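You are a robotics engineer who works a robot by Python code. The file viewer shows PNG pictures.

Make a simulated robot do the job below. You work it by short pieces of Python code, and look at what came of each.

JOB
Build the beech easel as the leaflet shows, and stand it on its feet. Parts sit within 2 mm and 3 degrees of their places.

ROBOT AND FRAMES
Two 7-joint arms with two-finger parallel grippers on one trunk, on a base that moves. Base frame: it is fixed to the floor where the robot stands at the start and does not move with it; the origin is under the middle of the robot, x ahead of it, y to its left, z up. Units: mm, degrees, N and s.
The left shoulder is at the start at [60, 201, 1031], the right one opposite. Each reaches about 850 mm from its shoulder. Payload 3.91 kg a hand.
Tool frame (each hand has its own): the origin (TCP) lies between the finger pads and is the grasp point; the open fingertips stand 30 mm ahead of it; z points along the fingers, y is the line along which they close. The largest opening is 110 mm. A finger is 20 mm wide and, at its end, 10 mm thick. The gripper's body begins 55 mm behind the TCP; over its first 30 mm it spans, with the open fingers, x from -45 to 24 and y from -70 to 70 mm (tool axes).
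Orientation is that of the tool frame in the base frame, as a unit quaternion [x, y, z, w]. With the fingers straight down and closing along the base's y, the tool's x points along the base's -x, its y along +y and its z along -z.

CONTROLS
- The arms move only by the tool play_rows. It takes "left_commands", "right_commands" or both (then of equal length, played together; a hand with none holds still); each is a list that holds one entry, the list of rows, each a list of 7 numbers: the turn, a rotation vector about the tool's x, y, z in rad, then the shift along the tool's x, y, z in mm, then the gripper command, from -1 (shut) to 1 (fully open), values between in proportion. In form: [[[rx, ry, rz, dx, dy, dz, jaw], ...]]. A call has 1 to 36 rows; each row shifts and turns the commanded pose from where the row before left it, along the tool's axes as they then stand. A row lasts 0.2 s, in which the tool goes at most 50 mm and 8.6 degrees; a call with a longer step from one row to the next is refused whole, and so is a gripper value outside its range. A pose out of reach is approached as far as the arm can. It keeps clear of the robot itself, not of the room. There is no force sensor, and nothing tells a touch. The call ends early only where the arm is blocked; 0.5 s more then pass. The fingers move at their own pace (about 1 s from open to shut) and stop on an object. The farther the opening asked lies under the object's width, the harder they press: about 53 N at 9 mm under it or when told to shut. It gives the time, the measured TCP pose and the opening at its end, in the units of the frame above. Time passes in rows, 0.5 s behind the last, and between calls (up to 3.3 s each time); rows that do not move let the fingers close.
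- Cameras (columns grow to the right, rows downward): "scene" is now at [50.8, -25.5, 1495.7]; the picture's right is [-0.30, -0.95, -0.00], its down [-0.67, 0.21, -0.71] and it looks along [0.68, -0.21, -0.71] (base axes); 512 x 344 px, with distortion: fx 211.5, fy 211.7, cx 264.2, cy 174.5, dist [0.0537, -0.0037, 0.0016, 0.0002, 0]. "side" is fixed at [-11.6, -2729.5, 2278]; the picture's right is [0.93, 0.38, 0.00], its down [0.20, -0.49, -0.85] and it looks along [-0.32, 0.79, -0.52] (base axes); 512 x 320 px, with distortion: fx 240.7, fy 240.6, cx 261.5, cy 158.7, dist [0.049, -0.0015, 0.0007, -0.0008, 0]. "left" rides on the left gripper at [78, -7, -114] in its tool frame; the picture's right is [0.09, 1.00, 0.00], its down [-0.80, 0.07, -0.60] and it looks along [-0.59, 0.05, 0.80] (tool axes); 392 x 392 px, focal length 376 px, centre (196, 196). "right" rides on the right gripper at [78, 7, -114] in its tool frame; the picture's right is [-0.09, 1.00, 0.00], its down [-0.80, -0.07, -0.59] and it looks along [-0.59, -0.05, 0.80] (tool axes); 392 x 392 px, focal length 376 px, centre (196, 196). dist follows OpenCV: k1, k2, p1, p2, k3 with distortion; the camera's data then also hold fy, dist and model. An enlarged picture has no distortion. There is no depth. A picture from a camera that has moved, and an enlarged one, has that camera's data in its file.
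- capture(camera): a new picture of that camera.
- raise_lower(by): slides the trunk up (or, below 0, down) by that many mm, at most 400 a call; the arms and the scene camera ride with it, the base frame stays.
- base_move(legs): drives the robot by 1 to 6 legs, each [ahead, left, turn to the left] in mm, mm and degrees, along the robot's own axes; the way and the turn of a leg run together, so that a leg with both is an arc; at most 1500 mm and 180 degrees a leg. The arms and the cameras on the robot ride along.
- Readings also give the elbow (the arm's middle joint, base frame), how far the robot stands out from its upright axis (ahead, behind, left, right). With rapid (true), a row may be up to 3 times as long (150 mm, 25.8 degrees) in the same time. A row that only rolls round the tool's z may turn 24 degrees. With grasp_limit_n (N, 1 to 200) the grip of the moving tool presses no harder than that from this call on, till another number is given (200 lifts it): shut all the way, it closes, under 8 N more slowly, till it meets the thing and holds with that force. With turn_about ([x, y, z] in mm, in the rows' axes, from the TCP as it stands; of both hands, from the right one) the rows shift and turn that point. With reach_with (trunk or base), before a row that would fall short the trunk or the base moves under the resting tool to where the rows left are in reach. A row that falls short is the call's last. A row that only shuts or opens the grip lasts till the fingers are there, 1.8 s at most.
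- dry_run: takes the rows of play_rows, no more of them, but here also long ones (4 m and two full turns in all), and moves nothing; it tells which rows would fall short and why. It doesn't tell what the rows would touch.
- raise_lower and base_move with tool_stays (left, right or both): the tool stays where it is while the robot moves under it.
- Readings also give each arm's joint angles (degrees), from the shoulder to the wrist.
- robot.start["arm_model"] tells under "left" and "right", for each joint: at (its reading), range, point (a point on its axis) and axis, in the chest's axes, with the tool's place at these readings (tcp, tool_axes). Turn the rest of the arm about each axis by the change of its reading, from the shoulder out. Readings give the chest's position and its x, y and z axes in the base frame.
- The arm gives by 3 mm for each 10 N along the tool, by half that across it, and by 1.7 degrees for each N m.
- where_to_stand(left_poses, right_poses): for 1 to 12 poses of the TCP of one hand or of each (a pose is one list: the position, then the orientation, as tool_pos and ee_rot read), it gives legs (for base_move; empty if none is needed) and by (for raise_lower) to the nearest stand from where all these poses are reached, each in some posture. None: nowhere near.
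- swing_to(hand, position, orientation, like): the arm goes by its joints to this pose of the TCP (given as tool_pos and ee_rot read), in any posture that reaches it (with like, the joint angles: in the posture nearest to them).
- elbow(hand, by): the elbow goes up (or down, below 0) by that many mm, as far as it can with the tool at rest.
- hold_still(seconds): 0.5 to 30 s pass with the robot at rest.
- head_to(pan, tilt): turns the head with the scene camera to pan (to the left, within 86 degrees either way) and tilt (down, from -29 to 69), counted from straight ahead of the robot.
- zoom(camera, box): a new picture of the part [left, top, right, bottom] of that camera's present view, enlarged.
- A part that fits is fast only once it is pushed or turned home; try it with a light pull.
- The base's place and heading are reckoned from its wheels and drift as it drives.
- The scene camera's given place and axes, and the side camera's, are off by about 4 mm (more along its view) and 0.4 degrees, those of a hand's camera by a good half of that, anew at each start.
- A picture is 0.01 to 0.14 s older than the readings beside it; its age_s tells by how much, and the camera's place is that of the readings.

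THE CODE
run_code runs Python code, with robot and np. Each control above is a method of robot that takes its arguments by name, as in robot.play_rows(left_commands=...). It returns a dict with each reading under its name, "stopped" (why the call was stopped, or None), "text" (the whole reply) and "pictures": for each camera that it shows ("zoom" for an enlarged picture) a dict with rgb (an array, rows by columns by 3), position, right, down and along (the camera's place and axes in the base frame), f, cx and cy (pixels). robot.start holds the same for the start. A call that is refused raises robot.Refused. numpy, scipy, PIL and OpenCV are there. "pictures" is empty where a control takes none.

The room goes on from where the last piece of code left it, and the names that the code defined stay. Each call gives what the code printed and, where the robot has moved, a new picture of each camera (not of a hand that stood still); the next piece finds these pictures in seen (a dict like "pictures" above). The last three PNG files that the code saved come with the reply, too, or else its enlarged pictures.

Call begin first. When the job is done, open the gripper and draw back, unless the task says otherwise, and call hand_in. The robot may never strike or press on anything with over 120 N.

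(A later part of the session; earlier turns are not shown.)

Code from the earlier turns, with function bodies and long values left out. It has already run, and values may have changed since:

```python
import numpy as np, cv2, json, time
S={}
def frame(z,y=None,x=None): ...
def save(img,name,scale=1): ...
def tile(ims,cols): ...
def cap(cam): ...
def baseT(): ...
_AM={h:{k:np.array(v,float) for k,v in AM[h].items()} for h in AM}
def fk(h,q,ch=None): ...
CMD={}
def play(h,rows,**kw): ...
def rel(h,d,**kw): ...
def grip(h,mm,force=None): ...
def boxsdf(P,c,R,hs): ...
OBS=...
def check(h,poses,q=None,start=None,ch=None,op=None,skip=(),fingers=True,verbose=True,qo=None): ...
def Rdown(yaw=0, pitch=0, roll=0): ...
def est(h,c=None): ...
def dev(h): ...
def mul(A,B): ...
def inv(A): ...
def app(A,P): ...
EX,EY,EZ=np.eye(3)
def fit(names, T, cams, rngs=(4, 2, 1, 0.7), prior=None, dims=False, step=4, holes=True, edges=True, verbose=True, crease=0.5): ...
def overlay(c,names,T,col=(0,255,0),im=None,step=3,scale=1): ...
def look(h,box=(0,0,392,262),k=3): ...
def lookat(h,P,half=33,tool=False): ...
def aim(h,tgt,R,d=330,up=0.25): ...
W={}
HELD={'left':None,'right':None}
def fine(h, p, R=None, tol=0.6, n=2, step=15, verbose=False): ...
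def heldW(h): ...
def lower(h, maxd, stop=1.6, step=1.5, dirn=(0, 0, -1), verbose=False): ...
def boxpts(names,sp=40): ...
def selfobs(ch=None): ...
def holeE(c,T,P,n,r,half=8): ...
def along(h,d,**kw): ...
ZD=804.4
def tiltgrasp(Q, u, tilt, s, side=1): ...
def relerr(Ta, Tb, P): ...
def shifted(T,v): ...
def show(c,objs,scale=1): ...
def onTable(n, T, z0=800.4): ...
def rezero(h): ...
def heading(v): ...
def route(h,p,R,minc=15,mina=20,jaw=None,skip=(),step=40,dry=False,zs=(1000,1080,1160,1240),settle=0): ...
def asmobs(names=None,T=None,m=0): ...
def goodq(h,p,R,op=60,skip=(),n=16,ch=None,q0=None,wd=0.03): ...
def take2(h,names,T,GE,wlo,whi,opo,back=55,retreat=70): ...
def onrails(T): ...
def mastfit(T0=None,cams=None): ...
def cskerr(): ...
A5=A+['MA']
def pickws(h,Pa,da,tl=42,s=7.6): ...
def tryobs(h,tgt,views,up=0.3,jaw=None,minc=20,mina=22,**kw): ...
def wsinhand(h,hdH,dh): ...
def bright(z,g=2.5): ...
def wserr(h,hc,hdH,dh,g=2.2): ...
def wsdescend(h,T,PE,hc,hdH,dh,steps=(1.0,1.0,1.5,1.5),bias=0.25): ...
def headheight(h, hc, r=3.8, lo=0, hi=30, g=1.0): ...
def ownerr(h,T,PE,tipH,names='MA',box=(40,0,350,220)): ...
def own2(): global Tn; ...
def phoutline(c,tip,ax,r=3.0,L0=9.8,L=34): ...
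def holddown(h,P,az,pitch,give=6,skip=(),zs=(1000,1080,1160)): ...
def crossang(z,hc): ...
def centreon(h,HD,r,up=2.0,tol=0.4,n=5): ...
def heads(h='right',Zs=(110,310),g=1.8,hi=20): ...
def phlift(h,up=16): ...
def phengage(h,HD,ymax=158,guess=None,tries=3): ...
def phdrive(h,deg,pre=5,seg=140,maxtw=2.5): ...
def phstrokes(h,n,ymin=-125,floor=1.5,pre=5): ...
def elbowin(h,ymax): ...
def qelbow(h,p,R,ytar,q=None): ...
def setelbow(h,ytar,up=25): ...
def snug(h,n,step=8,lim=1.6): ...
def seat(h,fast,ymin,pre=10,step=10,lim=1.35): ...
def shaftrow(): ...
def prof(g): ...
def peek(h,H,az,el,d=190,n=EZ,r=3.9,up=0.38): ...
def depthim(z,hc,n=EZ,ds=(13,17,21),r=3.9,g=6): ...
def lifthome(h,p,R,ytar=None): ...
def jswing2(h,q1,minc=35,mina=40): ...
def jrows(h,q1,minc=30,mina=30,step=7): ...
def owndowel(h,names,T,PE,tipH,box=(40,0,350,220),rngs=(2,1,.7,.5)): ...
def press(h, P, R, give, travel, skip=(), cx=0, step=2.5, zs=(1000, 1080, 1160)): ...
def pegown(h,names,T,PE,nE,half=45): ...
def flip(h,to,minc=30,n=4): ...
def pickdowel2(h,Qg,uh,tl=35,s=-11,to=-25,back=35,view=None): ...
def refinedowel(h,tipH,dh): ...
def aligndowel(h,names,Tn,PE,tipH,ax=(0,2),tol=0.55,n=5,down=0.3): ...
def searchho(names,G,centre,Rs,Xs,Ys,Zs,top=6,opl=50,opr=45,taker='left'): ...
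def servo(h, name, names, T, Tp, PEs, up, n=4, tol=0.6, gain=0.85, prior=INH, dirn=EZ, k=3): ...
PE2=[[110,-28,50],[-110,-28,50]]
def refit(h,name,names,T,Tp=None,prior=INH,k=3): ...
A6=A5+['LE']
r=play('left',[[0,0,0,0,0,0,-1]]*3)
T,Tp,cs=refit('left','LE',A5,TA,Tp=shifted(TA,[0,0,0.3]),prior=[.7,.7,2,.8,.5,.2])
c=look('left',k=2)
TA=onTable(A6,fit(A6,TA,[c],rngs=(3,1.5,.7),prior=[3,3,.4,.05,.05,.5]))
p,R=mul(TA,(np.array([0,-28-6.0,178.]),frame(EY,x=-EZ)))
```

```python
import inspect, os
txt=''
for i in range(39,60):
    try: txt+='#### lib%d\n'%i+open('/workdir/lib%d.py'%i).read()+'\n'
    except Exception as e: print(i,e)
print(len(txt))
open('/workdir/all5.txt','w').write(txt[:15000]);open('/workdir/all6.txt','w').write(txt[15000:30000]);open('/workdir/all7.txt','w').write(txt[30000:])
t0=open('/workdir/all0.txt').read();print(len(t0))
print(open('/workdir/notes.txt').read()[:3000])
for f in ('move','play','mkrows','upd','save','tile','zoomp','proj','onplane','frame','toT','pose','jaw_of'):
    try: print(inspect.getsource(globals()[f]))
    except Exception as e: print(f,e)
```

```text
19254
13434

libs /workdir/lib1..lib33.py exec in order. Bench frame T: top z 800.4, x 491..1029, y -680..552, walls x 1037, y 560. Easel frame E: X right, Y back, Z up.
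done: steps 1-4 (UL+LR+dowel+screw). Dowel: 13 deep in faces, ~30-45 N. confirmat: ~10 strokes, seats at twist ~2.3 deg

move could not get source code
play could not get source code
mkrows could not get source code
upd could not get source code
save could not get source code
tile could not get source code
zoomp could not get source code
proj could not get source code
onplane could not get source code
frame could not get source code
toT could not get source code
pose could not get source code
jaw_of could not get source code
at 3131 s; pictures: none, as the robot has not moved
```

View /workdir/all5.txt

```text
     1	#### lib39
     2	
     3	def pickdowel(h,Qg,uh,tl=45,side=1,s=-9.5,view=True,minc=12,yawv=None):
     4	    Qg=np.array([Qg[0],Qg[1],ZD]);uh=unit([uh[0],uh[1],0])
     5	    if view:
     6	        R=Rdown((heading(uh) if side==1 else heading(-uh)) if yawv is None else yawv,0);route(h,aim(h,Qg,R,280,0.3),R,jaw=24,settle=2)
     7	    rezero(h);Q,u,z=seedowel(h,Qg);u=u*np.sign(u@uh);im=revoverlay(z,DOWEL,Q,u);print('dowel',Q,heading(u))
     8	    p,R=tiltgrasp(Q,u,tl,s,side)
     9	    route(h,p+[0,0,45],R,minc=minc,jaw=24,settle=1);print(rezero(h),qnow(h))
    10	    touchdown(h,p,R);w=closeon(h);ce,dh=inhand(h,Q,u)
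    11	    rel(h,[0,0,10],step=5,quiet=True);rel(h,[0,0,50],step=20,quiet=True)
    12	    z2=lookat(h,ce,50,tool=True);im2=revoverlay(intool(z2),DOWEL,ce,dh)
    13	    print('opening',w,'centre',ce,'dir',dh);save(tile([im,im2],2),'a.png')
    14	    return ce+15*dh,dh
    15	
    16	def obs(h,tgt,az,el,d=300,k=2,box=(0,0,392,262),minc=20,mina=25,jaw=None,up=0.25,**kw):
    17	    p,R=observer(h,tgt,az,el,d,up);route(h,p,R,minc=minc,mina=mina,settle=2,jaw=jaw,**kw);rezero(h);return look(h,box,k)
    18	def asmobs(names=None,T=None,m=0):
    19	    for k in [k for k in OBS if k.startswith('a_')]: del OBS[k]
    20	    for n in (names or []): partobs('a_'+n,n,T,m)
    21	def chat(z,dx=0,dy=0):
    22	    cp,cR=chest();return np.array([cp[0]+dx,cp[1]+dy,z]),cR
    23	
    24	#### lib40
    25	
    26	def relax(h):
    27	    p,R=est(h);move(h,p,slerp(CMD[h][1],R,0.7),quiet=True,settle=1)
    28	def edgehole(h,names,T,PE,box=(60,30,330,240),k=3,prior=[3,3,.3,.05,.05,1]):
    29	    c=look(h,box,k);Tn=fit(names,T,[c],rngs=(3,1.5,.7,.5),prior=prior,holes=False,step=2,crease=0.3);return app(Tn,PE),Tn,c
    30	def ringim(z,c,n,r,im=None,col=(0,255,0)):
    31	    im=z['rgb'].copy() if im is None else im;F=basis(n);t=np.linspace(0,2*np.pi,30,endpoint=False)
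    32	    for u_ in proj(z,c+r*(np.outer(np.cos(t),F[:,0])+np.outer(np.sin(t),F[:,1])))-.5: cv2.circle(im,tuple((u_*16).astype(int).tolist()),12,col,-1,cv2.LINE_AA,4)
    33	    return im
    34	def pegheight(c,T,PE,nE,ht=17):
    35	    P=app(T,PE);n=T[1]@np.array(nE,float);best=(-1,)
    36	    for t in np.arange(8,27,0.5):
    37	        Q,D,F=revsamples(DOWEL,P+n*(t-15),n,c,0.6,(9,16))
    38	        if len(Q)<5: continue
    39	        b=basis(np.array(c['along']));sh,sc=shiftsearch(c,P+n*(t-15)+Q@F.T,D@F.T,np.ones(len(Q)),b[:,0],b[:,1],0.6,0.15)
    40	        if sc>best[0]:best=(sc,t)
    41	    t=best[1];Pc,d=fitrev(DOWEL,P+n*(t-15),n,[c],rngs=(1,.6,.4),sp=(.25,.25,2),sa=1,Rp=basis(n),srange=(15-t+1.5,16),verbose=False)
    42	    return (Pc-P)@n+15,np.degrees(np.arccos(d@n)),revoverlay(c,DOWEL,Pc,d,srange=(15-t+1.5,16))
    43	def reach(h,p,R,ch=None,op=60,skip=('table',),top=2,n=14):
    44	    print(h,np.round(p));return postures(h,np.array(p,float),R,ch,n=n,op=op,skip=skip,top=top)
    45	
    46	#### lib41
    47	
    48	def presspeg(h,P,R,give=15,skip=(),up=40,travel=8):
    49	    # P: top of the peg
    50	    route(h,P+[0,0,30+up],R,jaw=0,minc=15,skip=skip,settle=2);rezero(h)
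    51	    fine(h,P+[0,0,30+5],R);z0=est(h)[0][2]
    52	    a,g=push(h,[0,0,-1],travel+5,give,step=2.5);print('tip now',est(h)[0][2]-30-P[2])
    53	    rel(h,[0,0,g+10],step=8,quiet=True);rel(h,[0,0,50],step=25,quiet=True)
    54	
    55	#### lib42
    56	
    57	def goodq(h,p,R,op=60,skip=(),n=16,ch=None,q0=None,wd=0.03):
    58	    rg=_AM[h]['range'];rs=np.random.RandomState(1);sg=1 if h=='right' else -1;q0=qnow(h) if q0 is None else q0;out=[]
    59	    seeds=[q0]+[np.array([a*sg,b,c*sg,100,d,e,f],float) for a,b,c in ((-10,35,15),(25,45,45)) for d,e in ((0,60),(70*sg,40),(-50*sg,60),(0,-50)) for f in (-70,70)]
    60	    for s in seeds:
    61	        q,e=ik(h,np.array(p,float),R,s,ch,it=50)
    62	        if e>1:continue
    63	        m=np.minimum(q-rg[:,0],rg[:,1]-q).min();cl=clearance(h,q,ch,op,skip);el=fk(h,q,ch)[2];cp,cR=ch if ch is not None else chest()
    64	        outw=-sg*((el[3]-el[1])@cR[:,1])
    65	        out.append((min(m,30)+min(cl[0],60)/2+min(outw,60)*0.1+min(abs(q[5]),25)*0.4-wd*np.abs(q-q0).sum()-(8 if q[5]<0 else 0)-max(0,abs(q[0])-70)*0.3,q,cl))
    66	    out.sort(key=lambda t:-t[0]);return out
    67	def renorm(h,p=None,R=None,like=None,**kw):
    68	    p=CMD[h][0] if p is None else np.array(p,float);R=CMD[h][1] if R is None else R
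    69	    cands=[ik(h,p,R,like)[0]] if like is not None else [o[1] for o in goodq(h,p,R,wd=0.01)]
    70	    for q in cands:
    71	        w,aa,zmin=jcheck(h,q,n=30)
    72	        if w[0]>=kw.get('minc',35) and aa>=kw.get('mina',40):
    73	            n=int(np.ceil(np.abs(q-qnow(h)).max()/70));jswing(h,q,n=max(1,n),**kw);return
    74	    raise Halt('no swing')
    75	
    76	#### lib43
    77	
    78	def seehole(h,H,Ri,tipH,r,off=24,up=13,skip=(),n=EZ):
    79	    bk=-unit([Ri[0,2],Ri[1,2],0]);p=toolat(H+n*up+bk*off,Ri,tipH)[0]
    80	    go(h,p+n*25,Ri,quiet=True,step=25,minc=8,skip=skip,settle=1);rezero(h);go(h,p,Ri,quiet=True,step=12,minc=5,skip=skip,settle=2);rezero(h)
    81	    z=lookat(h,H,45);hc,rr,q=findcirc(z,H,n,r,half=5);print('hole',hc-H,'r %.2f q %.2f'%(rr,q))
    82	    if q<0.5: save(ringim(z,hc,n,r),'a.png');raise Halt('hole not found')
    83	    return hc,z
    84	def hover(h,hc,tipH,up=3.5,n=EZ,it=3):
    85	    rel(h,hc+n*(up+3)-app(est(h),tipH),step=8,quiet=True,settle=1)
    86	    for i in range(it):
    87	        e=hc+n*up-app(est(h),tipH)
    88	        if i and np.linalg.norm(e-n*(e@n))<0.45:break
    89	        rel(h,e*0.9,step=3,quiet=True,settle=2)
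    90	    print('hover err',app(est(h),tipH)-hc)
    91	
    92	#### lib44
    93	
    94	def sideerr(h,names,T,PE,tipH,dh,model=None,half=40,n=EZ,L=15):
    95	    o=other(h);model=model or DOWEL;H=app(T,PE);z=lookat(o,H+n*8,half)
    96	    Tn=fit(names,T,[z],rngs=(3,1.5,.7,.5),prior=[2,2,1,.1,.1,.5],holes=False,step=2,verbose=False);hh=app(Tn,PE)
    97	    Pd,dd=fitrev(model,app(est(h),tipH-L*dh),est(h)[1]@dh,[z],sp=(1,1,1),sa=2,verbose=False)
    98	    e=Pd+L*dd-hh;l=unit(np.cross(n,hh-z['position']))
    99	    print('  side err %.2f'%(e@l),'dir',l,'gap %.1f'%(e@n),'tilt %.1f'%np.degrees(dd@l))
   100	    return (e@l)*l,e@n,revoverlay(z,model,Pd,dd,im=overlay(z,names,Tn))
   101	def sidealign(h,names,T,PE,tipH,dh,tol=0.45,it=3,**kw):
   102	    for i in range(it):
   103	        e,gap,im=sideerr(h,names,T,PE,tipH,dh,**kw)
   104	        if np.linalg.norm(e)<tol:break
   105	        rel(h,-e*0.9,quiet=True,settle=2)
   106	    return gap,im
   107	
   108	#### lib45
   109	
   110	def seehole(h,H,Ri,tipH,r,off=24,up=13,skip=(),n=EZ,dz=0,move_=True):
   111	    bk=-unit([Ri[0,2],Ri[1,2],0]);p=toolat(H+n*up+bk*off,Ri,tipH)[0]
   112	    if move_:
   113	        go(h,p+n*25,Ri,quiet=True,step=25,minc=8,skip=skip,settle=1);rezero(h);go(h,p,Ri,quiet=True,step=12,minc=5,skip=skip,settle=2);rezero(h)
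   114	    z=lookat(h,H,45);hc,rr,q=findcirc(z,H-n*dz,n,r,half=5);print('hole',hc+n*dz-H,'r %.2f q %.2f'%(rr,q))
   115	    if q<0.5: save(ringim(z,hc,n,r),'a.png');raise Halt('hole not found')
   116	    return hc+n*dz,z
   117	
   118	#### lib46
   119	
   120	def pickscrew(h,P,d,s=14,op=22,model=None,L=50,pitch=0):
   121	    model=model or SCREW
   122	    p,R=smallgrasp(P+d*s,d,'side',0,pitch,0,-1)
   123	    route(h,p+[0,0,40],R,jaw=op,minc=10,settle=1);rezero(h);touchdown(h,p,R)
   124	    w=closeon(h);hdH,dh=inhand(h,P,d)
   125	    rel(h,[0,0,10],step=5,quiet=True);rel(h,[-10,0,50],step=20,quiet=True,settle=1)
   126	    z=intool(lookat(h,hdH+dh*L*0.3,60,tool=True));print('opening',w,hdH,dh);save(revoverlay(z,model,hdH,dh),'a.png')
   127	    return hdH+dh*L,dh
   128	
   129	#### lib47
   130	
   131	def rimerr(h,H,r,tipH,dh,model=None,half=40,n=EZ,L=15,srch=7):
   132	    o=other(h);model=model or DOWEL;z=lookat(o,H+n*L*0.4,half)
   133	    hh,rr,q=findcirc(z,H,n,r,half=srch)
   134	    Pd,dd=fitrev(model,app(est(h),tipH-L*dh),est(h)[1]@dh,[z],sp=(1,1,1),sa=2,verbose=False)
   135	    e=Pd+L*dd-hh;l=unit(np.cross(n,hh-z['position']))
   136	    print('  rim q %.2f'%q,'hole',hh,'err %.2f'%(e@l),'dir',l,'full',e,'tilt %.1f'%np.degrees(dd@l))
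   137	    return (e@l)*l,e@n,revoverlay(z,model,Pd,dd,im=ringim(z,hh,n,r)),q,hh
   138	def rimalign(h,H,r,tipH,dh,tol=0.6,it=3,**kw):
   139	    for i in range(it):
   140	        e,gap,im,q,hh=rimerr(h,H,r,tipH,dh,**kw)
   141	        if q<0.4: save(im,'a.png',2);raise Halt('rim not found')
   142	        if np.linalg.norm(e)<tol:break
   143	        rel(h,-e*0.9,quiet=True,settle=2)
   144	    return gap,im,hh
   145	
   146	#### lib48
   147	
   148	def socketang(z,hc,af=4.0,n=EZ):
   149	    best=[]
   150	    for a in np.arange(0,60,1.5):
   151	        t=np.radians(a+60*np.arange(7));V=hc+np.c_[np.cos(t),np.sin(t),0*t]*af/np.sqrt(3);P=[];D=[]
   152	        for i in range(6):
   153	            for k in np.linspace(.15,.85,6):P.append(V[i]+(V[i+1]-V[i])*k);D.append(unit(V[i+1]-V[i]))
   154	        sh,sc=shiftsearch(z,np.array(P),np.array(D),np.ones(36),EX,EY,0.3,0.075);best.append((sc,a))
   155	    sc=np.array([b[0] for b in best]);an=np.radians(np.array([b[1] for b in best])*6);w=(sc-sc.min())**3
   156	    return np.degrees(np.angle((w*np.exp(1j*an)).sum()))/6%60,sc.max(),sc.min()
   157	def headimg(z,hc,half=8): return rectify([z],hc+[half,half,0],[0,-1,0],[-1,0,0],320,320,half/160)
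   158	
   159	#### lib49
   160	
   161	def strokes(h,n,r=4.95,pitch=3,ymax=118,floor=3.0,maxtq=1.7,deg=306,sym=60,back=6,depth=3.0):
   162	    for i in range(n):
   163	        k=np.floor((ymax-back-DRV['yaw'])/sym);HD=windback(h,k*sym+back,depth);HD=engage(h,HD,r,depth,tries=3)
   164	        left=tipnow(h)[2]+depth-ZS;d=min(deg,np.floor((left-floor)/pitch*360))
   165	        if d<30: print('near the end: head',left);return HD
   166	        drivein(h,d,pitch,seg=153,maxtq=maxtq);print('  head above face %.1f'%(tipnow(h)[2]+depth-ZS),'yaw %.0f'%DRV['yaw'],'open',S[h+'_opening'])
   167	        if d<deg: return HD
   168	    return HD
   169	
   170	#### lib50
   171	
   172	def finish(h,deg=306,pitch=3,seg=20,dtw=1.3,dop=0.5,pre=3.5,fast=0,dother=1.0):
   173	    y=DRV['yaw'];rel(h,[0,0,dev(h)[0][2]-pre],quiet=True);done=0;o0=S[h+'_opening'];tw=[];ot=[];out=[]
   174	    while done<deg-1e-6:
   175	        s=min(fast if (fast and done==0) else seg,deg-done);turn(h,y,y-s,dz=-pitch*s/360+min(0,dev(h)[0][2]-pre)*0.7,astep=15 if s>30 else 5);y-=s;done+=s;DRV['yaw']=y
   176	        e,a=dev(h);ao=dev(other(h))[1];tw.append(a[2]);ot.append(ao[2]);out.append('%d: z%.1f tw%.2f o%.2f j%.1f'%(done,tipnow(h)[2],a[2],ao[2],S[h+'_opening']))
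   177	        if len(tw)>2 and (a[2]>np.median(tw[:-1])+dtw or S[h+'_opening']>o0+dop or ao[2]<np.median(ot[:-1])-dother): print(' | '.join(out));print('TIGHT');return True
   178	    print(' | '.join(out));return False
   179	
   180	#### lib51
   181	
   182	def shiftpart(h,n,axis,alongv,yawhint,op,cen,dyaw,minc=15,look_=True,zs=(960,1020,1100,1180)):
   183	    OBS.pop(n,None);p,R=topgrasp(n,W[n],axis,alongv,yawhint)
   184	    route(h,p+[0,0,90],R,jaw=op,minc=minc,settle=1);rezero(h)
   185	    go(h,p+[0,0,45],R,quiet=True,minc=6);fine(h,p+[0,0,28],R);rel(h,[0,0,-28],step=12,settle=1,quiet=True)
   186	    w=grip(h,0);play(h,[[0,0,0,0,0,0,-1]]);HELD[h]=(n,mul(inv(est(h)),W[n]))
   187	    rel(h,[0,0,15],step=6,quiet=True);rel(h,[0,0,45],step=20,quiet=True)
   188	    if cen is None: return w
   189	    T=place(n,[cen[0],cen[1],app(W[n],pbox(n).mean(0))[2]],Rz(dyaw)@W[n][1]);p,R=toolfor(h,T)
   190	    route(h,p+[0,0,70],R,minc=minc,zs=zs,step=30);rezero(h)
   191	    W[n]=onTable(n,putdown(h,T,op,up=25));partobs(n,n,W[n]);return w
   192	
   193	#### lib52
   194	
   195	def plandowel(h,Qg,views,**kw):
   196	    Qg=np.array([Qg[0],Qg[1],ZD]);last=None
   197	    for az,el,d in views:
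   198	        try: p,R=observer(h,Qg,az,el,d,0.3);route(h,p,R,minc=20,settle=2,jaw=44);break
   199	        except Halt as e: last=e
   200	    else: raise last
   201	    rezero(h);Q,u,z=seedowel(h,Qg);print('dowel',Q,heading(u));save(revoverlay(z,DOWEL,Q,u),'a.png')
   202	    return Q,u,plansmall(h,Q,u,**kw)
   203	def dodowel(h,Q,u,o,dest,hdg,up=40):
   204	    p,R,op=o[7],o[8],o[6]
   205	    route(h,p+[0,0,up],R,jaw=op,minc=10,settle=1);rezero(h)
   206	    w,G=grabsmall(h,p,R,op,up=up)
   207	    z=lookat(h,[0,0,28],60,tool=True);save(z['rgb'],'b.png')
   208	    if w<3: raise Halt('missed')
   209	    if o[1]=='side': u=G[1][:,0].copy();u[2]=0;u=unit(u)
   210	    else: u=G[1][:,1].copy();u[2]=0;u=unit(u)
   211	    return w,G,u
   212	
   213	#### lib53
   214	
   215	def take2(h,names,T,GE,wlo,whi,opo,back=55,retreat=70):
   216	    o=other(h);HELD[o]=(names,mul(inv(est(o)),T));p,R=mul(T,GE)
   217	    move(h,p-R[:,2]*back,R,quiet=True,step=20,settle=1);rezero(h);fine(h,p-R[:,2]*back,R)
   218	    along(h,back,step=11,settle=1,quiet=True)
   219	    w=grip(h,0);play(h,[[0,0,0,0,0,0,-1]]);print('dev',dev(h),dev(o))
   220	    if not wlo<w<whi: raise Halt('odd width')
   221	    HELD[h]=(names,mul(inv(est(h)),heldW(o)))
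   222	    grip(o,opo);HELD[o]=None;along(o,-retreat,step=15,quiet=True);print(HELD[h][1],dev(h))
   223	
   224	#### lib54
   225	RBP={'BLK':0.2,'MA':0.05}
   226	def samples(names,T,c,step=4,holes=True,boxes=None,edges=True,margin=2.5):
   227	    o=app(inv(T),c['position']);P=[];D=[];K=[]
   228	    bx={n:(boxes[n] if boxes else pbox(n)) for n in names}
   229	    for n in names:
   230	        lo,hi=bx[n];rb=RBP.get(n,RB)
   231	        if edges:
   232	          for a in range(3):
   233	            b,d=(a+1)%3,(a+2)%3
   234	            for sb in (0,1):
   235	                for sd in (0,1):
   236	                    p=np.zeros(3);s1=2*sb-1;s2=2*sd-1;p[b]=(lo,hi)[sb][b];p[d]=(lo,hi)[sd][d]
   237	                    vb=(o[b]-p[b])*s1;vd=(o[d]-p[d])*s2
   238	                    if vb<=0 and vd<=0: continue
   239	                    cr=vb>0 and vd>0
   240	                    if cr and min(vb,vd)<0.15*max(vb,vd): continue
   241	                    m=np.array([1,1.]) if cr else np.array([abs(vd),abs(vb)]);m/=np.linalg.norm(m)
   242	                    nn=max(3,int((hi[a]-lo[a])/step));Q=np.tile(p,(nn,1));Q[:,a]=np.linspace(lo[a]+margin,hi[a]-margin,nn)
   243	                    Q[:,b]+=s1*rb*(m[0]-1);Q[:,d]+=s2*rb*(m[1]-1)
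   244	                    P.append(Q);D.append(np.tile(np.eye(3)[a],(nn,1)));K+=[(n,a,sb,sd,cr)]*nn
   245	        if holes:
   246	            for ce,no,r in HOLES[n]:
   247	                ce=np.array(ce,float);no=np.array(no,float)
   248	                if unit(o-ce)@no<0.2: continue
   249	                F=frame(no,y=np.roll(no,1));t=np.linspace(0,2*np.pi,16,endpoint=False)
   250	                P.append(ce+r*(np.outer(np.cos(t),F[:,0])+np.outer(np.sin(t),F[:,1])));D.append(np.outer(-np.sin(t),F[:,0])+np.outer(np.cos(t),F[:,1]));K+=[(n,-1,0,0,False)]*16
   251	    if not P: return np.zeros((0,3)),np.zeros((0,3)),[]
   252	    P=np.vstack(P);D=np.vstack(D);ok=np.ones(len(P),bool);kn=np.array([k[0] for k in K])
   253	    for n in names:
   254	        ok&=~(rayhit(o,P,*bx[n])&(kn!=n))
   255	    Wp=app(T,P)
   256	    for TT,lo,hi in c.get('occ',[]):
   257	        Ti=inv(TT);ok&=~rayhit(app(Ti,c['position']),app(Ti,Wp),lo,hi,0)
   258	    uv=proj(c,Wp);H,Wd=c['rgb'].shape[:2]
   259	    ok&=(uv[:,0]>4)&(uv[:,0]<Wd-4)&(uv[:,1]>4)&(uv[:,1]<H-4)&((Wp-c['position'])@np.array(c['along'])>20)
   260	    return P[ok],D[ok],[k for k,f in zip(K,ok) if f]
   261	
   262	#### lib55
   263	
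   264	def phlift(h,up=16):
   265	    e,a=dev(h)
   266	    if a[2]>0.6: turn(h,DRV['yaw'],DRV['yaw']+a[2]);DRV['yaw']+=a[2]
   267	    HD=tipnow(h)+[0,0,PHD]
   268	    move(h,CMD[h][0]+[0,0,e[2]+PHD+up],step=6,quiet=True);return HD
   269	def phengage(h,HD,ymax=158,guess=None,tries=3):
   270	    g=DRV['yaw'] if guess is None else guess;y=g+np.floor((ymax-g)/90)*90
   271	    turn(h,DRV['yaw'],y,astep=23) if abs(y-DRV['yaw'])>0.5 else None;DRV['yaw']=y
   272	    for t in range(tries):
   273	        play(h,[[0,0,0,0,0,0,JAW[h]]]*2);rezero(h)
   274	        z=lookat(h,HD,33);hc,rr,q=findcirc(z,HD,EZ,3.8,half=4)
   275	        if q<0.4: DRV['z']=z;raise Halt('head not found (high)')
   276	        an,st=crossang(z,hc);y=DRV['yaw']+(an-DRV['yaw']+45)%90-45
   277	        if y>ymax+5: y-=90
   278	        if st>0.03 and abs(y-DRV['yaw'])>1: turn(h,DRV['yaw'],y,astep=15);DRV['yaw']=y;play(h,[[0,0,0,0,0,0,JAW[h]]])
   279	        hc,e,q,i,sc=centreon(h,hc,3.8)
   280	        move(h,CMD[h][0]+[0,0,e[2]-PHD-2.5],step=2,quiet=True,settle=2)
   281	        d=hc[2]-tipnow(h)[2];w=0
   282	        if d<PHD-1.0:
   283	            w=1;y=DRV['yaw'];P=cmdtip(h)
   284	            for dx,dy,da in [(1,0,6),(0,1,0),(-1,0,-6),(0,-1,0),(0,0,0)]:tipat(h,P+[dx*1.0,dy*1.0,0],y+da)
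   285	            play(h,[[0,0,0,0,0,0,JAW[h]]]);d=hc[2]-tipnow(h)[2]
   286	        print('   engage %d cross %.0f (%.2f) yaw %.0f n %
```

View /workdir/all6.txt

```text
     1	d e'%(t,an,st,DRV['yaw'],i),e[:2],'wiggle',w,'depth %.1f'%d)
     2	        if d>=PHD-1.1: return hc
     3	        rel(h,[0,0,dev(h)[0][2]+d+16],quiet=True)
     4	    raise Halt('not engaged')
     5	def phdrive(h,deg,pre=5,seg=140,maxtw=2.5):
     6	    y=DRV['yaw'];z0=tipnow(h)[2];play(h,mkrows(*CMD[h],CMD[h][0]+[0,0,dev(h)[0][2]-pre],CMD[h][1],JAW[h]));done=0
     7	    while done<deg-1e-6:
     8	        s=min(seg,deg-done);turn(h,y,y-s,dz=-1.8*s/360+min(0,dev(h)[0][2]-pre)*0.7,astep=15);y-=s;done+=s;DRV['yaw']=y
     9	        e,a=dev(h)
    10	        if a[2]>maxtw or baseT()[1]+S['stands out'][2]>545:break
    11	    print('  turned %.0f sank %.1f head %.1f give %.1f twist %.2f J7 %.0f out %.0f open %.1f'%(done,z0-tipnow(h)[2],tipnow(h)[2]+PHD-ZS,e[2],a[2],qnow(h)[6],baseT()[1]+S['stands out'][2],S[h+'_opening']))
    12	    return done
    13	def phstrokes(h,n,ymin=-125,floor=1.5,pre=5):
    14	    for i in range(n):
    15	        HD=phlift(h);phengage(h,HD,guess=DRV['yaw']+3)
    16	        left=tipnow(h)[2]+PHD-ZS;d=min(DRV['yaw']-ymin,np.floor((left-floor)/1.8*360))
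    17	        if d<25: print('near the end',left);return
    18	        if phdrive(h,d,pre)<DRV['yaw']+d-ymin-1: return
    19	
    20	#### lib56
    21	
    22	def qelbow(h,p,R,ytar,q=None):
    23	    q=qnow(h) if q is None else q
    24	    for i in range(80):
    25	        pp,RR,pts,axs=fk(h,q);ey=ytar-pts[3][1]
    26	        if abs(ey)<2:break
    27	        J=np.vstack([np.cross(axs,pp-pts).T,axs.T*200]);n=np.linalg.svd(J)[2][-1]
    28	        d=fk(h,q+n*0.5)[2][3][1]-pts[3][1];q,e=ik(h,p,R,q+n*np.clip(ey/(d*2+1e-9),-3,3),it=8)
    29	    return q
    30	def setelbow(h,ytar,up=25):
    31	    p0,R0=CMD[h];rel(h,[0,0,up],quiet=True);p,R=CMD[h];q=qelbow(h,p,R,ytar);q0=qnow(h)
    32	    n=int(np.ceil(np.abs(q-q0).max()/25));y0=fk(h,q0)[2][3][1]
    33	    for i in range(1,n+1):
    34	        qi=qelbow(h,p,R,y0+(ytar-y0)*i/n)
    35	        with contextlib.redirect_stdout(io.StringIO()): swing(h,p,R,qi)
    36	    move(h,p0,R0,quiet=True,step=12);print('   elbow set',toT(S[h+'_elbow']).round())
    37	
    38	#### lib57
    39	
    40	def press(h,P,R,give,travel,skip=(),cx=0,step=2.5,zs=(1000,1080,1160)):
    41	    # P: top of the peg or part; the middle of the shut fingertips (or their point cx) goes there
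    42	    tip=np.array([cx,0,30.]);p=np.array(P,float)-R@tip
    43	    route(h,p+[0,0,40],R,jaw=0,minc=15,skip=skip,settle=2,zs=zs);rezero(h)
    44	    fine(h,p+[0,0,5],R)
    45	    a,g=push(h,[0,0,-1],travel+5,give,step=step,tip=tip);print('tip now',app(est(h),tip)-P)
    46	    rel(h,[0,0,g+10],step=8,quiet=True);rel(h,[0,0,45],step=25,quiet=True,settle=2);rezero(h)
    47	def pegown(h,names,T,PE,nE,half=45):
    48	    P=app(T,PE);c=look(h,k=2);Tn=fit(names,T,[c],rngs=(3,1.5,.7,.5),prior=[2,2,.5,.1,.1,.3],holes=False,verbose=False)
    49	    z=lookat(h,P+T[1]@np.array(nE)*8,half);z=movecam(z,mul(c['tool'],inv(z['tool'])));ht,an,im=pegheight(z,Tn,PE,nE);print('peg stands %.1f tilt %.1f'%(ht,an));return ht,im,Tn
    50	
    51	#### lib58
    52	
    53	def flip(h,to,minc=30,n=4):
    54	    for i in range(n):
    55	        q=qnow(h);q[5]=to;w,aa,zm=jcheck(h,q,n=20)
    56	        if w[0]>=minc and aa>30: return jrows(h,q,minc=minc)
    57	        go(h,CMD[h][0]+[0,0,50],quiet=True,minc=5)
    58	    raise Halt('no room to flip %s'%(w,))
    59	def pickdowel2(h,Qg,uh,tl=35,s=-11,to=-25,back=35,view=None):
    60	    Qg=np.array([Qg[0],Qg[1],ZD]);uh=unit([uh[0],uh[1],0])
    61	    R=Rdown(heading(uh),0) if view is None else view;route(h,aim(h,Qg,R,290,0.3),R,jaw=24,settle=2,minc=18,zs=(1080,1160));rezero(h)
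    62	    Q,u,z=seedowel(h,Qg);u=u*np.sign(u@uh);im=revoverlay(z,DOWEL,Q,u);print('dowel',Q,heading(u),qnow(h))
    63	    p,R=tiltgrasp(Q,u,tl,s,1)
    64	    if to: flip(h,to)
    65	    pf=CMD[h]
    66	    route(h,p+[0,0,45],R,minc=12,jaw=24,settle=1);print(rezero(h),qnow(h))
    67	    touchdown(h,p,R);w=closeon(h);ce,dh=inhand(h,Q,u)
    68	    rel(h,[0,0,10],step=5,quiet=True);rel(h,[0,0,50],step=20,quiet=True)
    69	    z2=lookat(h,ce,50,tool=True);im2=revoverlay(intool(z2),DOWEL,ce,dh)
    70	    print('opening',w,'centre',ce,'dir',dh);save(tile([im,im2],2),'a.png')
    71	    if to and qnow(h)[5]<0:
    72	        route(h,*pf,minc=12);print(qnow(h))
    73	        if qnow(h)[5]<10: flip(h,back)
    74	    return ce+15*dh,dh
    75	
    76	#### lib59
    77	
    78	def aligndowel(h,names,Tn,PE,tipH,ax=(0,2),tol=0.55,n=5,down=0.3):
    79	    for i in range(n):
    80	        E_,Tn,c=owndowel(h,names,Tn,PE,tipH);print('  err',E_)
    81	        if max(abs(E_[ax[0]]),abs(E_[ax[1]]))<tol: break
    82	        v=-(Tn[1][:,ax[0]]*E_[ax[0]]+Tn[1][:,ax[1]]*E_[ax[1]])*0.75;v[2]=-down;rel(h,v,quiet=True,settle=3)
    83	    return E_,Tn,c
    84	
    85	
```

```python
print(os.getcwd(), [f for f in os.listdir('.') if f.endswith('png')][:50])
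print(S['head pan, tilt'], baseT(), S['chest position'])
c=cap('scene'); s=cap('side')
save(c['rgb'],'a.png',2); save(s['rgb'],'b.png',2)
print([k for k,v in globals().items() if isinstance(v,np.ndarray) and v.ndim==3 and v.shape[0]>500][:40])
```

```text
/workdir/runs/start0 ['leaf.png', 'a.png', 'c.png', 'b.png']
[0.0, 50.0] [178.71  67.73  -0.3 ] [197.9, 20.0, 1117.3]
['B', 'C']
at 3131 s; pictures: a.png, b.png
```

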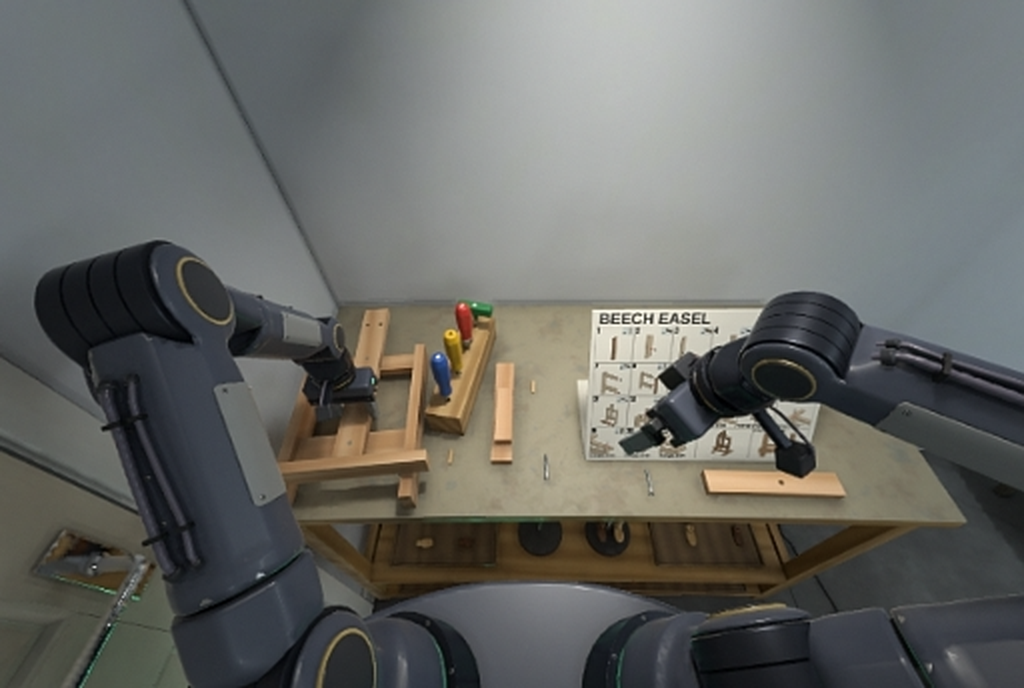

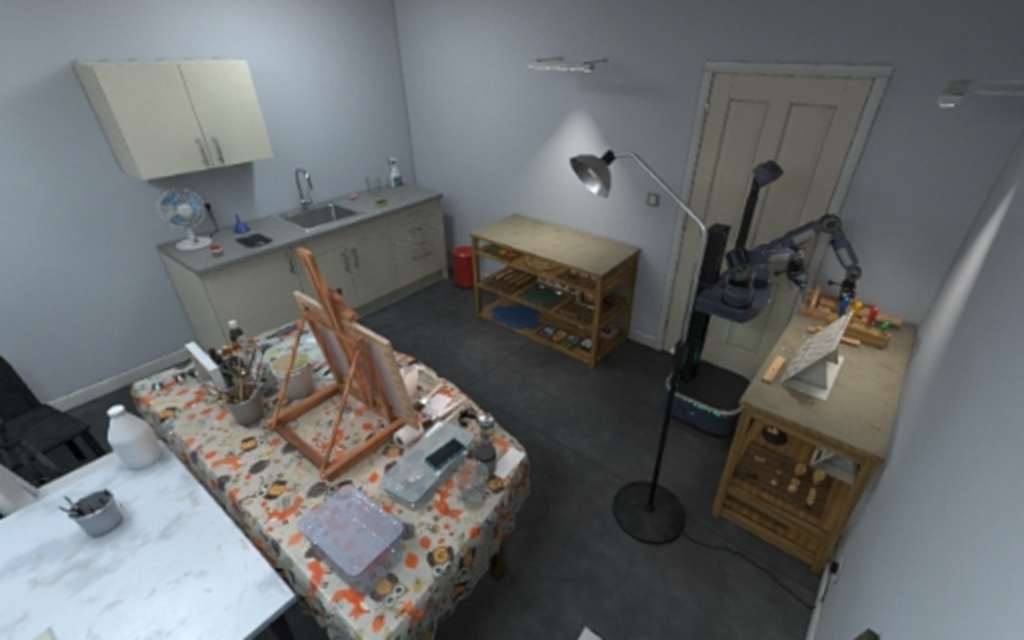

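View /workdir/runs/start0/leaf.png

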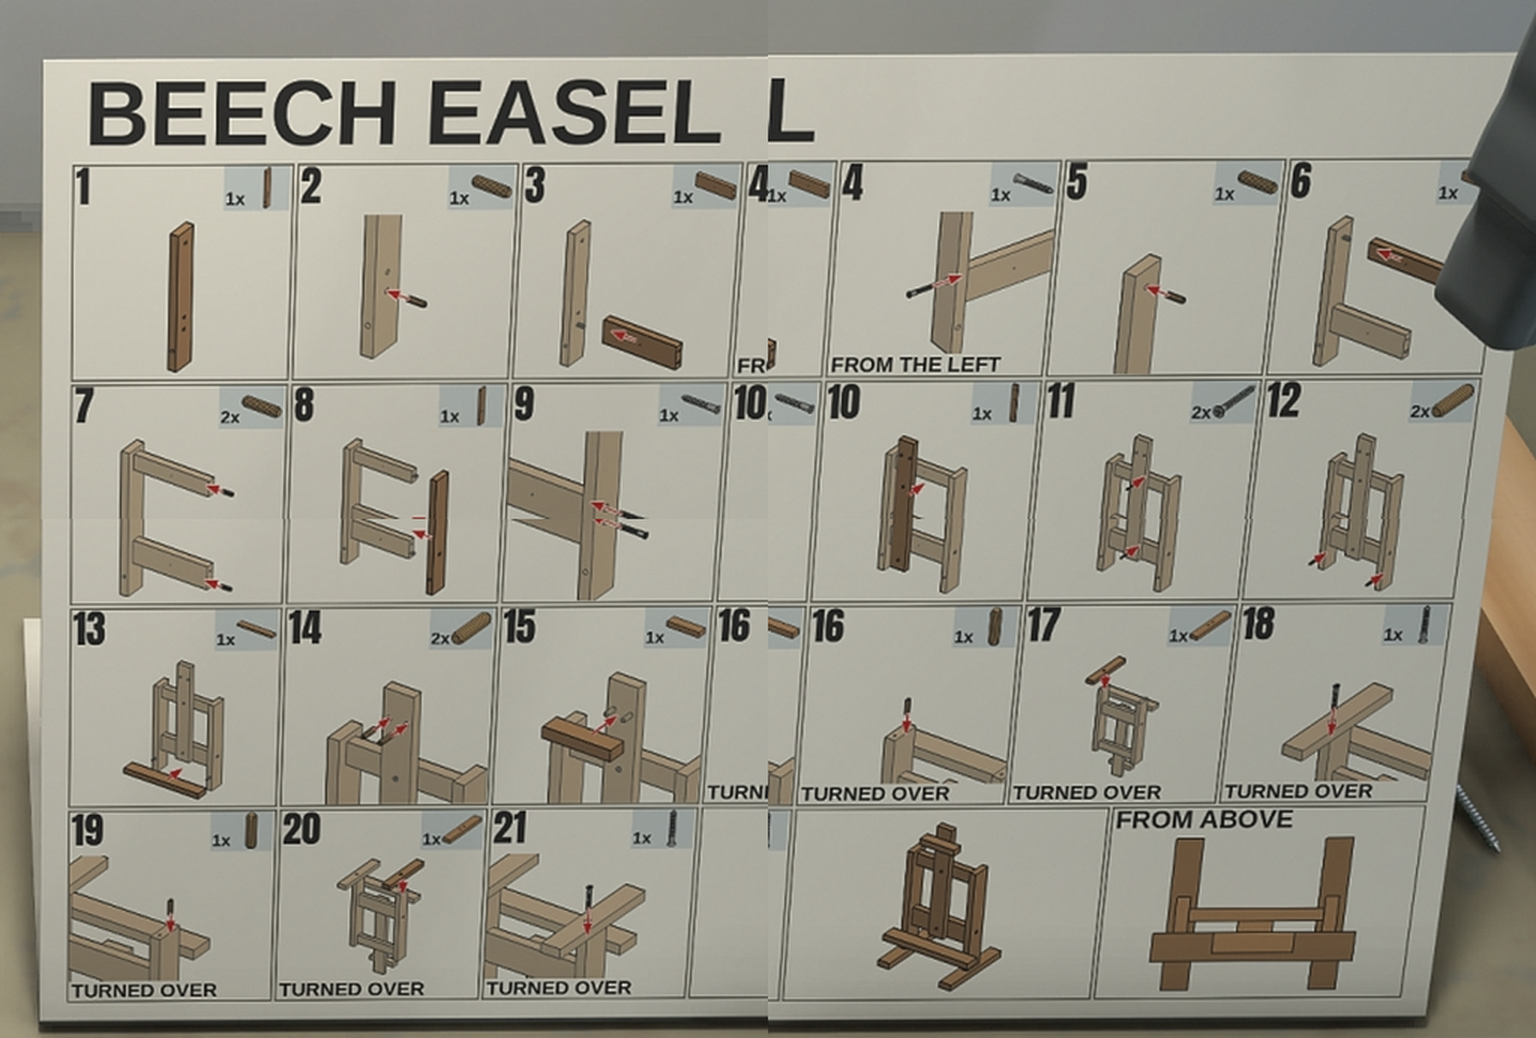

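```python
h='left'
Th=heldW(h);print(Th, TA, dev(h))
v=-TA[1][:,2]*80;v[2]=0
print(check(h,[(CMD[h][0]+v,CMD[h][1])],skip=('table',)))
P=app(shifted(Th,v),boxpts(A6,10));print(P.min(0),P.max(0))
for k,o in list(OBS.items())+list(selfobs().items()): print(k,round(boxsdf(P,*o).min(),1),end='; ')
```

```text
(array([498.3 , 390.05, 831.62]), array([[ 0.08,  0.  ,  1.  ],
       [-1.  ,  0.  ,  0.08],
       [-0.  , -1.  ,  0.  ]])) (array([498.64, 389.64, 828.4 ]), array([[ 0.08, -0.  ,  1.  ],
       [-1.  , -0.  ,  0.08],
       [ 0.  , -1.  , -0.  ]])) (array([-1.43, -0.04, -4.26]), array([ 0.09,  0.11, -0.15]))
chk [596. 399. 869.] ikerr 0.0 clear 14 block:held arm 279 [  8.  39. -17. 109. -18.  27.  -0.]
[(np.float64(0.0024117156683727534), (14.337343587745877, 'block:held'), 278.83840035469535, array([  7.76,  39.45, -17.16, 108.73, -17.63,  27.05,  -0.39]))]
[408.78 237.09 803.61] [879.17 537.72 904.65]
table 3.6; back 157.8; leftwall 22.3; handle 100.3; lamp 1085.8; leaf 302.1; leafleg 384.1; block 13.6; tools 32.8; tee 139.2; FL 136.5; CL 143.1; platform 43.9; shoulders 153.5; neck 275.1;
at 3131 s; pictures: none, as the robot has not moved
```

```python
rel(h,v,step=10,quiet=True,settle=2);print(dev(h))
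t,g=lower(h,12,stop=6.0,step=1.5,verbose=True)
print(heldW(h)[0],dev(h))
```

```text
(array([-0.92, -0.09, -1.93]), array([ 0.15,  0.11, -0.13]))
  t 1.5 give 0.69 [-1.21 -0.05 -1.24] [ 0.07  0.1  -0.13]
  t 3.0 give 1.11 [-0.91  0.21 -0.82] [ 0.11  0.05 -0.07]
  t 4.5 give 0.78 [-0.04 -0.1  -1.15] [ 0.08  0.04 -0.12]
  t 6.0 give 0.76 [-0.63 -0.23 -1.18] [ 0.17  0.12 -0.07]
  t 7.5 give 2.66 [-1.04 -0.24  0.73] [0.11 0.11 0.05]
  t 9.0 give 4.49 [-0.66  0.67  2.56] [0.19 0.03 0.14]
  t 10.5 give 4.60 [-0.63  0.28  2.67] [0.18 0.08 0.12]
  t 12.0 give 6.16 [-0.66  0.21  4.23] [0.19 0.08 0.12]
[419.44 382.82 827.97] (array([-0.66,  0.21,  4.23]), array([0.19, 0.08, 0.12]))
at 3138 s; pictures: scene, left, side
```

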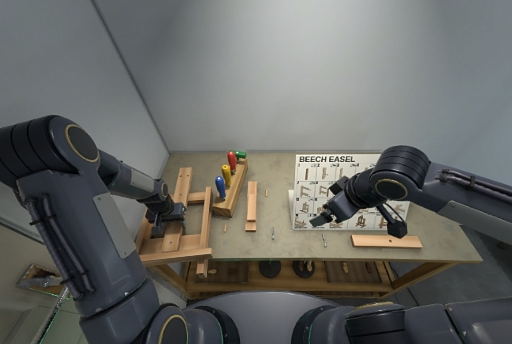

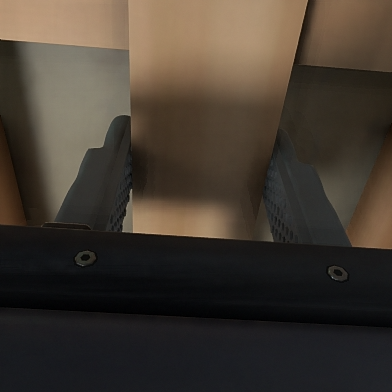

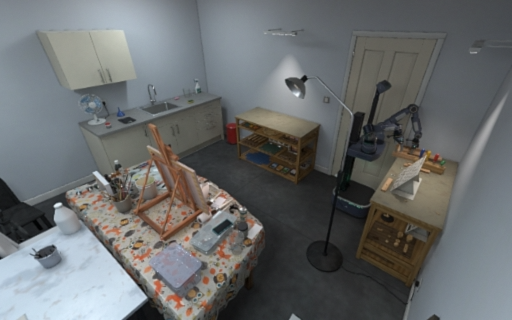

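```python
rel(h,[0,0,3.5],quiet=True,settle=1);Tn=onTable(A6,heldW(h));print(dev(h))
grip(h,74);HELD[h]=None;along(h,-70,step=15,quiet=True,settle=2);rezero(h)
TA=Tn;asmobs(A6,TA)
R=Rdown(5,0);tg=app(TA,[0,-28,370])
route(h,aim(h,tg,R,330,0.25),R,settle=2,minc=15);rezero(h)
c=look(h,k=2);TA=onTable(A6,fit(A6,TA,[c],rngs=(4,2,1,.7),prior=[3,3,.3,.05,.05,1],holes=False));W['A']=TA;asmobs(A6,TA)
print(TA,heading(TA[1][:,2]));save(show(c,[(A6,TA)]),'a.png')
for X in (-15,15): print(holeE(c,TA,[X,-28,410],[0,-1,0],3.8))
```

```text
(array([-0.73,  0.36,  0.53]), array([0.16, 0.09, 0.13]))
left opening 74.2
fit ['UL', 'LR', 'TR', 'UR', 'MA', 'LE'] d [-2.21  1.25 -0.3   0.01  0.03 -0.14] sd [0.08 0.08 0.19 0.05 0.05 0.03] n 237 med 0.13 inl 0.66 
(array([417.1 , 384.69, 828.4 ]), array([[ 0.08,  0.  ,  1.  ],
       [-1.  ,  0.  ,  0.08],
       [ 0.  , -1.  , -0.  ]])) 4.820384550127962
(array([-14.95, -28.  , 409.27]), np.float64(3.52), 1.0)
(array([ 14.9 , -28.  , 409.31]), np.float64(3.51), 1.0)
at 3143 s; pictures: scene, left, side, a.png
```

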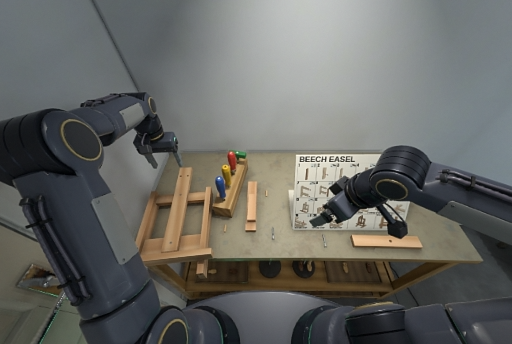

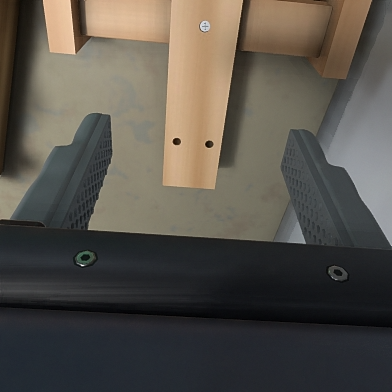

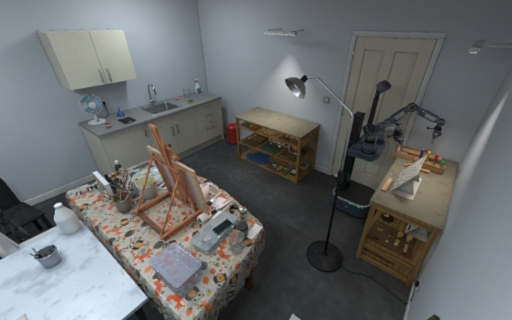

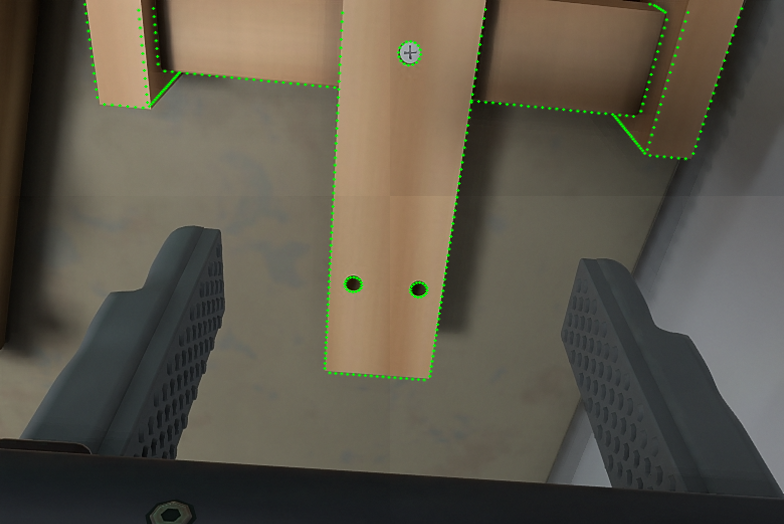

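```python
import glob
alltxt={f:open(f).read() for f in glob.glob('/workdir/lib*.py')}
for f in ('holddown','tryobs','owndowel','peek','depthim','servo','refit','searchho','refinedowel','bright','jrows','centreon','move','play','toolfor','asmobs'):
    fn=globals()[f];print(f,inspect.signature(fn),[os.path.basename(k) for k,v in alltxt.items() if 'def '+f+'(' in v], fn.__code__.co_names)
```

```text
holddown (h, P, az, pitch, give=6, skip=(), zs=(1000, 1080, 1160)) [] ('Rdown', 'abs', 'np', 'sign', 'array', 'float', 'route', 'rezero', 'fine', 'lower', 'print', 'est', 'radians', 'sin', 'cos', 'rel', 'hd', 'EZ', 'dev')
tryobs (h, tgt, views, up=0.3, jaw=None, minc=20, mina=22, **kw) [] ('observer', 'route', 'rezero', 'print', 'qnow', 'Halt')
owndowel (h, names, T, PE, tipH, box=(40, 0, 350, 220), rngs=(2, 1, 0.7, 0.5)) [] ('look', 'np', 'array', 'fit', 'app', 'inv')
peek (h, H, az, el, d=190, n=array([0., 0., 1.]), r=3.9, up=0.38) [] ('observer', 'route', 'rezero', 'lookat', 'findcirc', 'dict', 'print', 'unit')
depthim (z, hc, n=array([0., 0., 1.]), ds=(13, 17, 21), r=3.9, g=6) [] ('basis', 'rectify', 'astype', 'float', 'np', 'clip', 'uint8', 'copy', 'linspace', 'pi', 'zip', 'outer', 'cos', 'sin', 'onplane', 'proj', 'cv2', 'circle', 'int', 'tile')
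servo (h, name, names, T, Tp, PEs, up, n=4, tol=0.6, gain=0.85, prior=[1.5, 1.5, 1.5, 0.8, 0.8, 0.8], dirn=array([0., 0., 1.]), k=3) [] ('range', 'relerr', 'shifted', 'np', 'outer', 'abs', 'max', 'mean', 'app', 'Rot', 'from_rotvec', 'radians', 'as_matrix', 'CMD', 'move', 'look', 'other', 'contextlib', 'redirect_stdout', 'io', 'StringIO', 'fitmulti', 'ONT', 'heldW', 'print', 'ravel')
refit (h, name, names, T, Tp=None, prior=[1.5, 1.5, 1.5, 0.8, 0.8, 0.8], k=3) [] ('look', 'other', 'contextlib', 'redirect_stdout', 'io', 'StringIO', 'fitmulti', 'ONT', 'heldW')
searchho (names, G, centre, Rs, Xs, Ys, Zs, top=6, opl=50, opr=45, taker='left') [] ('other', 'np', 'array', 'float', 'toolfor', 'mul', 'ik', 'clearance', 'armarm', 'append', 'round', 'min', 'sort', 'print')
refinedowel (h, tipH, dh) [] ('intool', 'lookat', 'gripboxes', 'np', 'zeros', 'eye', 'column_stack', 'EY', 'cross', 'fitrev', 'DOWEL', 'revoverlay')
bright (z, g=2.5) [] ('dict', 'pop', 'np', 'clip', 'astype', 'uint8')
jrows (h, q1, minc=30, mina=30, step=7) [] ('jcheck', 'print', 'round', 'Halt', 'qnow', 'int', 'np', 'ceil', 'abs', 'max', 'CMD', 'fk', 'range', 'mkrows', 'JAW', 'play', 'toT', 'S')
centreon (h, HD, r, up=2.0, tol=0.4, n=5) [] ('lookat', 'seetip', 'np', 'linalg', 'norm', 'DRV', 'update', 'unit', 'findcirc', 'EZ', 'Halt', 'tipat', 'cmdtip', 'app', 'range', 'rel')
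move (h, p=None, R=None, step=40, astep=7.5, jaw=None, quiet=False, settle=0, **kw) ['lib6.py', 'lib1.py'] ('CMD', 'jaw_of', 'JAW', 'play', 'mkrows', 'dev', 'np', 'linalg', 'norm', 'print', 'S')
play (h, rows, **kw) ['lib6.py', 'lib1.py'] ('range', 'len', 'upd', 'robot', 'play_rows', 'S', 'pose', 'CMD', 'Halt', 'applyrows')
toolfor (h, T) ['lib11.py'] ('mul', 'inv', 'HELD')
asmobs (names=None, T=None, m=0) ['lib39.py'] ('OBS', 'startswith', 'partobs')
at 3143 s; pictures: none, as the robot has not moved
```

```python
def evalq(h,p,R,op=24,skip=('table',),q0=None,ch=None,n=2):
    o=goodq(h,p,R,op=op,skip=skip,q0=q0,ch=ch)
    seen_=[]
    for sc,q,cl in o:
        if any(np.abs(q-s).max()<25 for s in seen_): continue
        seen_.append(q);rg=_AM[h]['range']
        print('    ',q.round(),'m %.0f'%np.minimum(q-rg[:,0],rg[:,1]-q).min(),'cl %.0f %s'%cl,'elb',fk(h,q,ch)[2][3].round())
        if len(seen_)>=n:break
    if not o: print('     none')
print(_AM['left']['range'].T,_AM['right']['range'].T)
for Q in ([601,223,ZD],[763,58,ZD]):
    for u in (EX,-EX):
        for tl in (35,20):
            p,R=tiltgrasp(np.array(Q),u,tl,-11,1);print(Q,u,tl);evalq('left',p,R)
H=app(TA,[-15,-28,410]);print(H)
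for yaw in (180,-150,-120):
    for tl in (35,20):
        R=Rdown(yaw,tl-90);print('ins',yaw,tl);evalq('left',H+[0,0,18]-R[:,2]*30,R,skip=('a_MA',))
```

```text
[[-129.  -84. -147.    2. -164. -115. -172.]
 [ 129.  118.  147.  152.  164.  115.  172.]] [[-129.  -84. -147.    2. -164. -115. -172.]
 [ 129.  118.  147.  152.  164.  115.  172.]]
[601, 223, 804.4] [1. 0. 0.] 35
     [  5.  58.   6. 134.  24. -53. -32.] m 18 cl 5 a_LE:72 elb [ 529.  355. 1274.]
     [   6.   58.    7.  134. -155.   53.  147.] m 9 cl 5 a_LE:72 elb [ 528.  359. 1272.]
[601, 223, 804.4] [1. 0. 0.] 20
     [  -1.   52.    2.  126. -129.   28.  127.] m 26 cl 13 a_LE:63 elb [ 507.  339. 1314.]
     [  0.  52.   3. 126.  51. -28. -54.] m 26 cl 14 a_LE:63 elb [ 507.  342. 1313.]
[601, 223, 804.4] [-1. -0. -0.] 35
     [  12.   70.   20.   76.  -35.   79. -151.] m 21 cl -61 tools:74 elb [ 553.  370. 1202.]
     [  -6.   69.  -10.   76.   -8.   72. -169.] m 3 cl -61 tools:74 elb [ 554.  280. 1244.]
[601, 223, 804.4] [-1. -0. -0.] 20
     [  12.   62.   19.   92.  -42.   60. -144.] m 28 cl -40 tools:74 elb [ 532.  383. 1246.]
     [  3.  60.   7.  92. 150. -55.  28.] m 14 cl -40 tools:74 elb [ 533.  344. 1270.]
[763, 58, 804.4] [1. 0. 0.] 35
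     [ -24.   70.   -3.   91. -108.   28.  121.] m 48 cl 18 FL:f elb [ 531.  185. 1268.]
     [-10.  72.  17.  91.  66. -42. -68.] m 46 cl 18 FL:f elb [ 558.  253. 1233.]
[763, 58, 804.4] [1. 0. 0.] 20
     [-15.  71.   9.  80. -70.  35.  75.] m 47 cl 20 FL:f elb [ 550.  231. 1249.]
     [-29.  71. -12.  80. -39.  23.  58.] m 47 cl 20 FL:f elb [ 522.  163. 1272.]
[763, 58, 804.4] [-1. -0. -0.] 35
     none
[763, 58, 804.4] [-1. -0. -0.] 20
     [ -14.   98.   14.   13.  -27.   95. -157.] m 11 cl 20 FL:f elb [ 566.  178. 1098.]
     [ -18.   99.  -22.   13.   10.   94. -162.] m 10 cl 20 FL:f elb [ 559.  156. 1104.]
[824.39 434.09 856.4 ]
ins 180 35
     [  2.  57. -35.  96. 142.  37.  28.] m 22 cl 50 a_TR:45 elb [ 524.  344. 1288.]
     [  -6.   63.  -48.   96.  -39.  -44. -139.] m 33 cl 50 a_TR:45 elb [ 540.  294. 1273.]
ins 180 20
     [ 26.  57.  -6.  98. 151.  50.  -4.] m 13 cl 24 a_TR:51 elb [ 497.  450. 1247.]
     [  -6.   74.  -53.   97.  -20.  -66. -145.] m 27 cl 24 a_TR:51 elb [ 564.  270. 1217.]
ins -150 35
     [   3.   56.  -14.   96. -145.   36.  -26.] m 19 cl 44 tools:75 elb [ 521.  351. 1289.]
     [ 25.  56.  15.  96.  37. -47. 131.] m 41 cl 44 tools:75 elb [ 497.  444. 1254.]
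ins -150 20
     [ 28.  63.  17.  98.  18. -66. 142.] m 30 cl 24 a_TR:48 elb [ 510.  454. 1210.]
     [   1.   64.  -18.   98. -155.   56.  -10.] m 9 cl 24 a_TR:45 elb [ 545.  327. 1254.]
ins -120 35
     [ -4.  64. -12.  80. -96.  52. -46.] m 54 cl -17 tools:75 elb [ 546.  302. 1260.]
     [  3.  64.  -2.  80.  78. -58. 133.] m 39 cl -17 tools:75 elb [ 544.  335. 1252.]
ins -120 20
     [  -9.   73.  -20.   79. -104.   60.  -31.] m 45 cl -49 tools:77 elb [ 561.  256. 1226.]
     [ 18.  73.  22.  79.  48. -85. 136.] m 30 cl -46 tools:75 elb [ 551.  395. 1173.]
at 3143 s; pictures: none, as the robot has not moved
```

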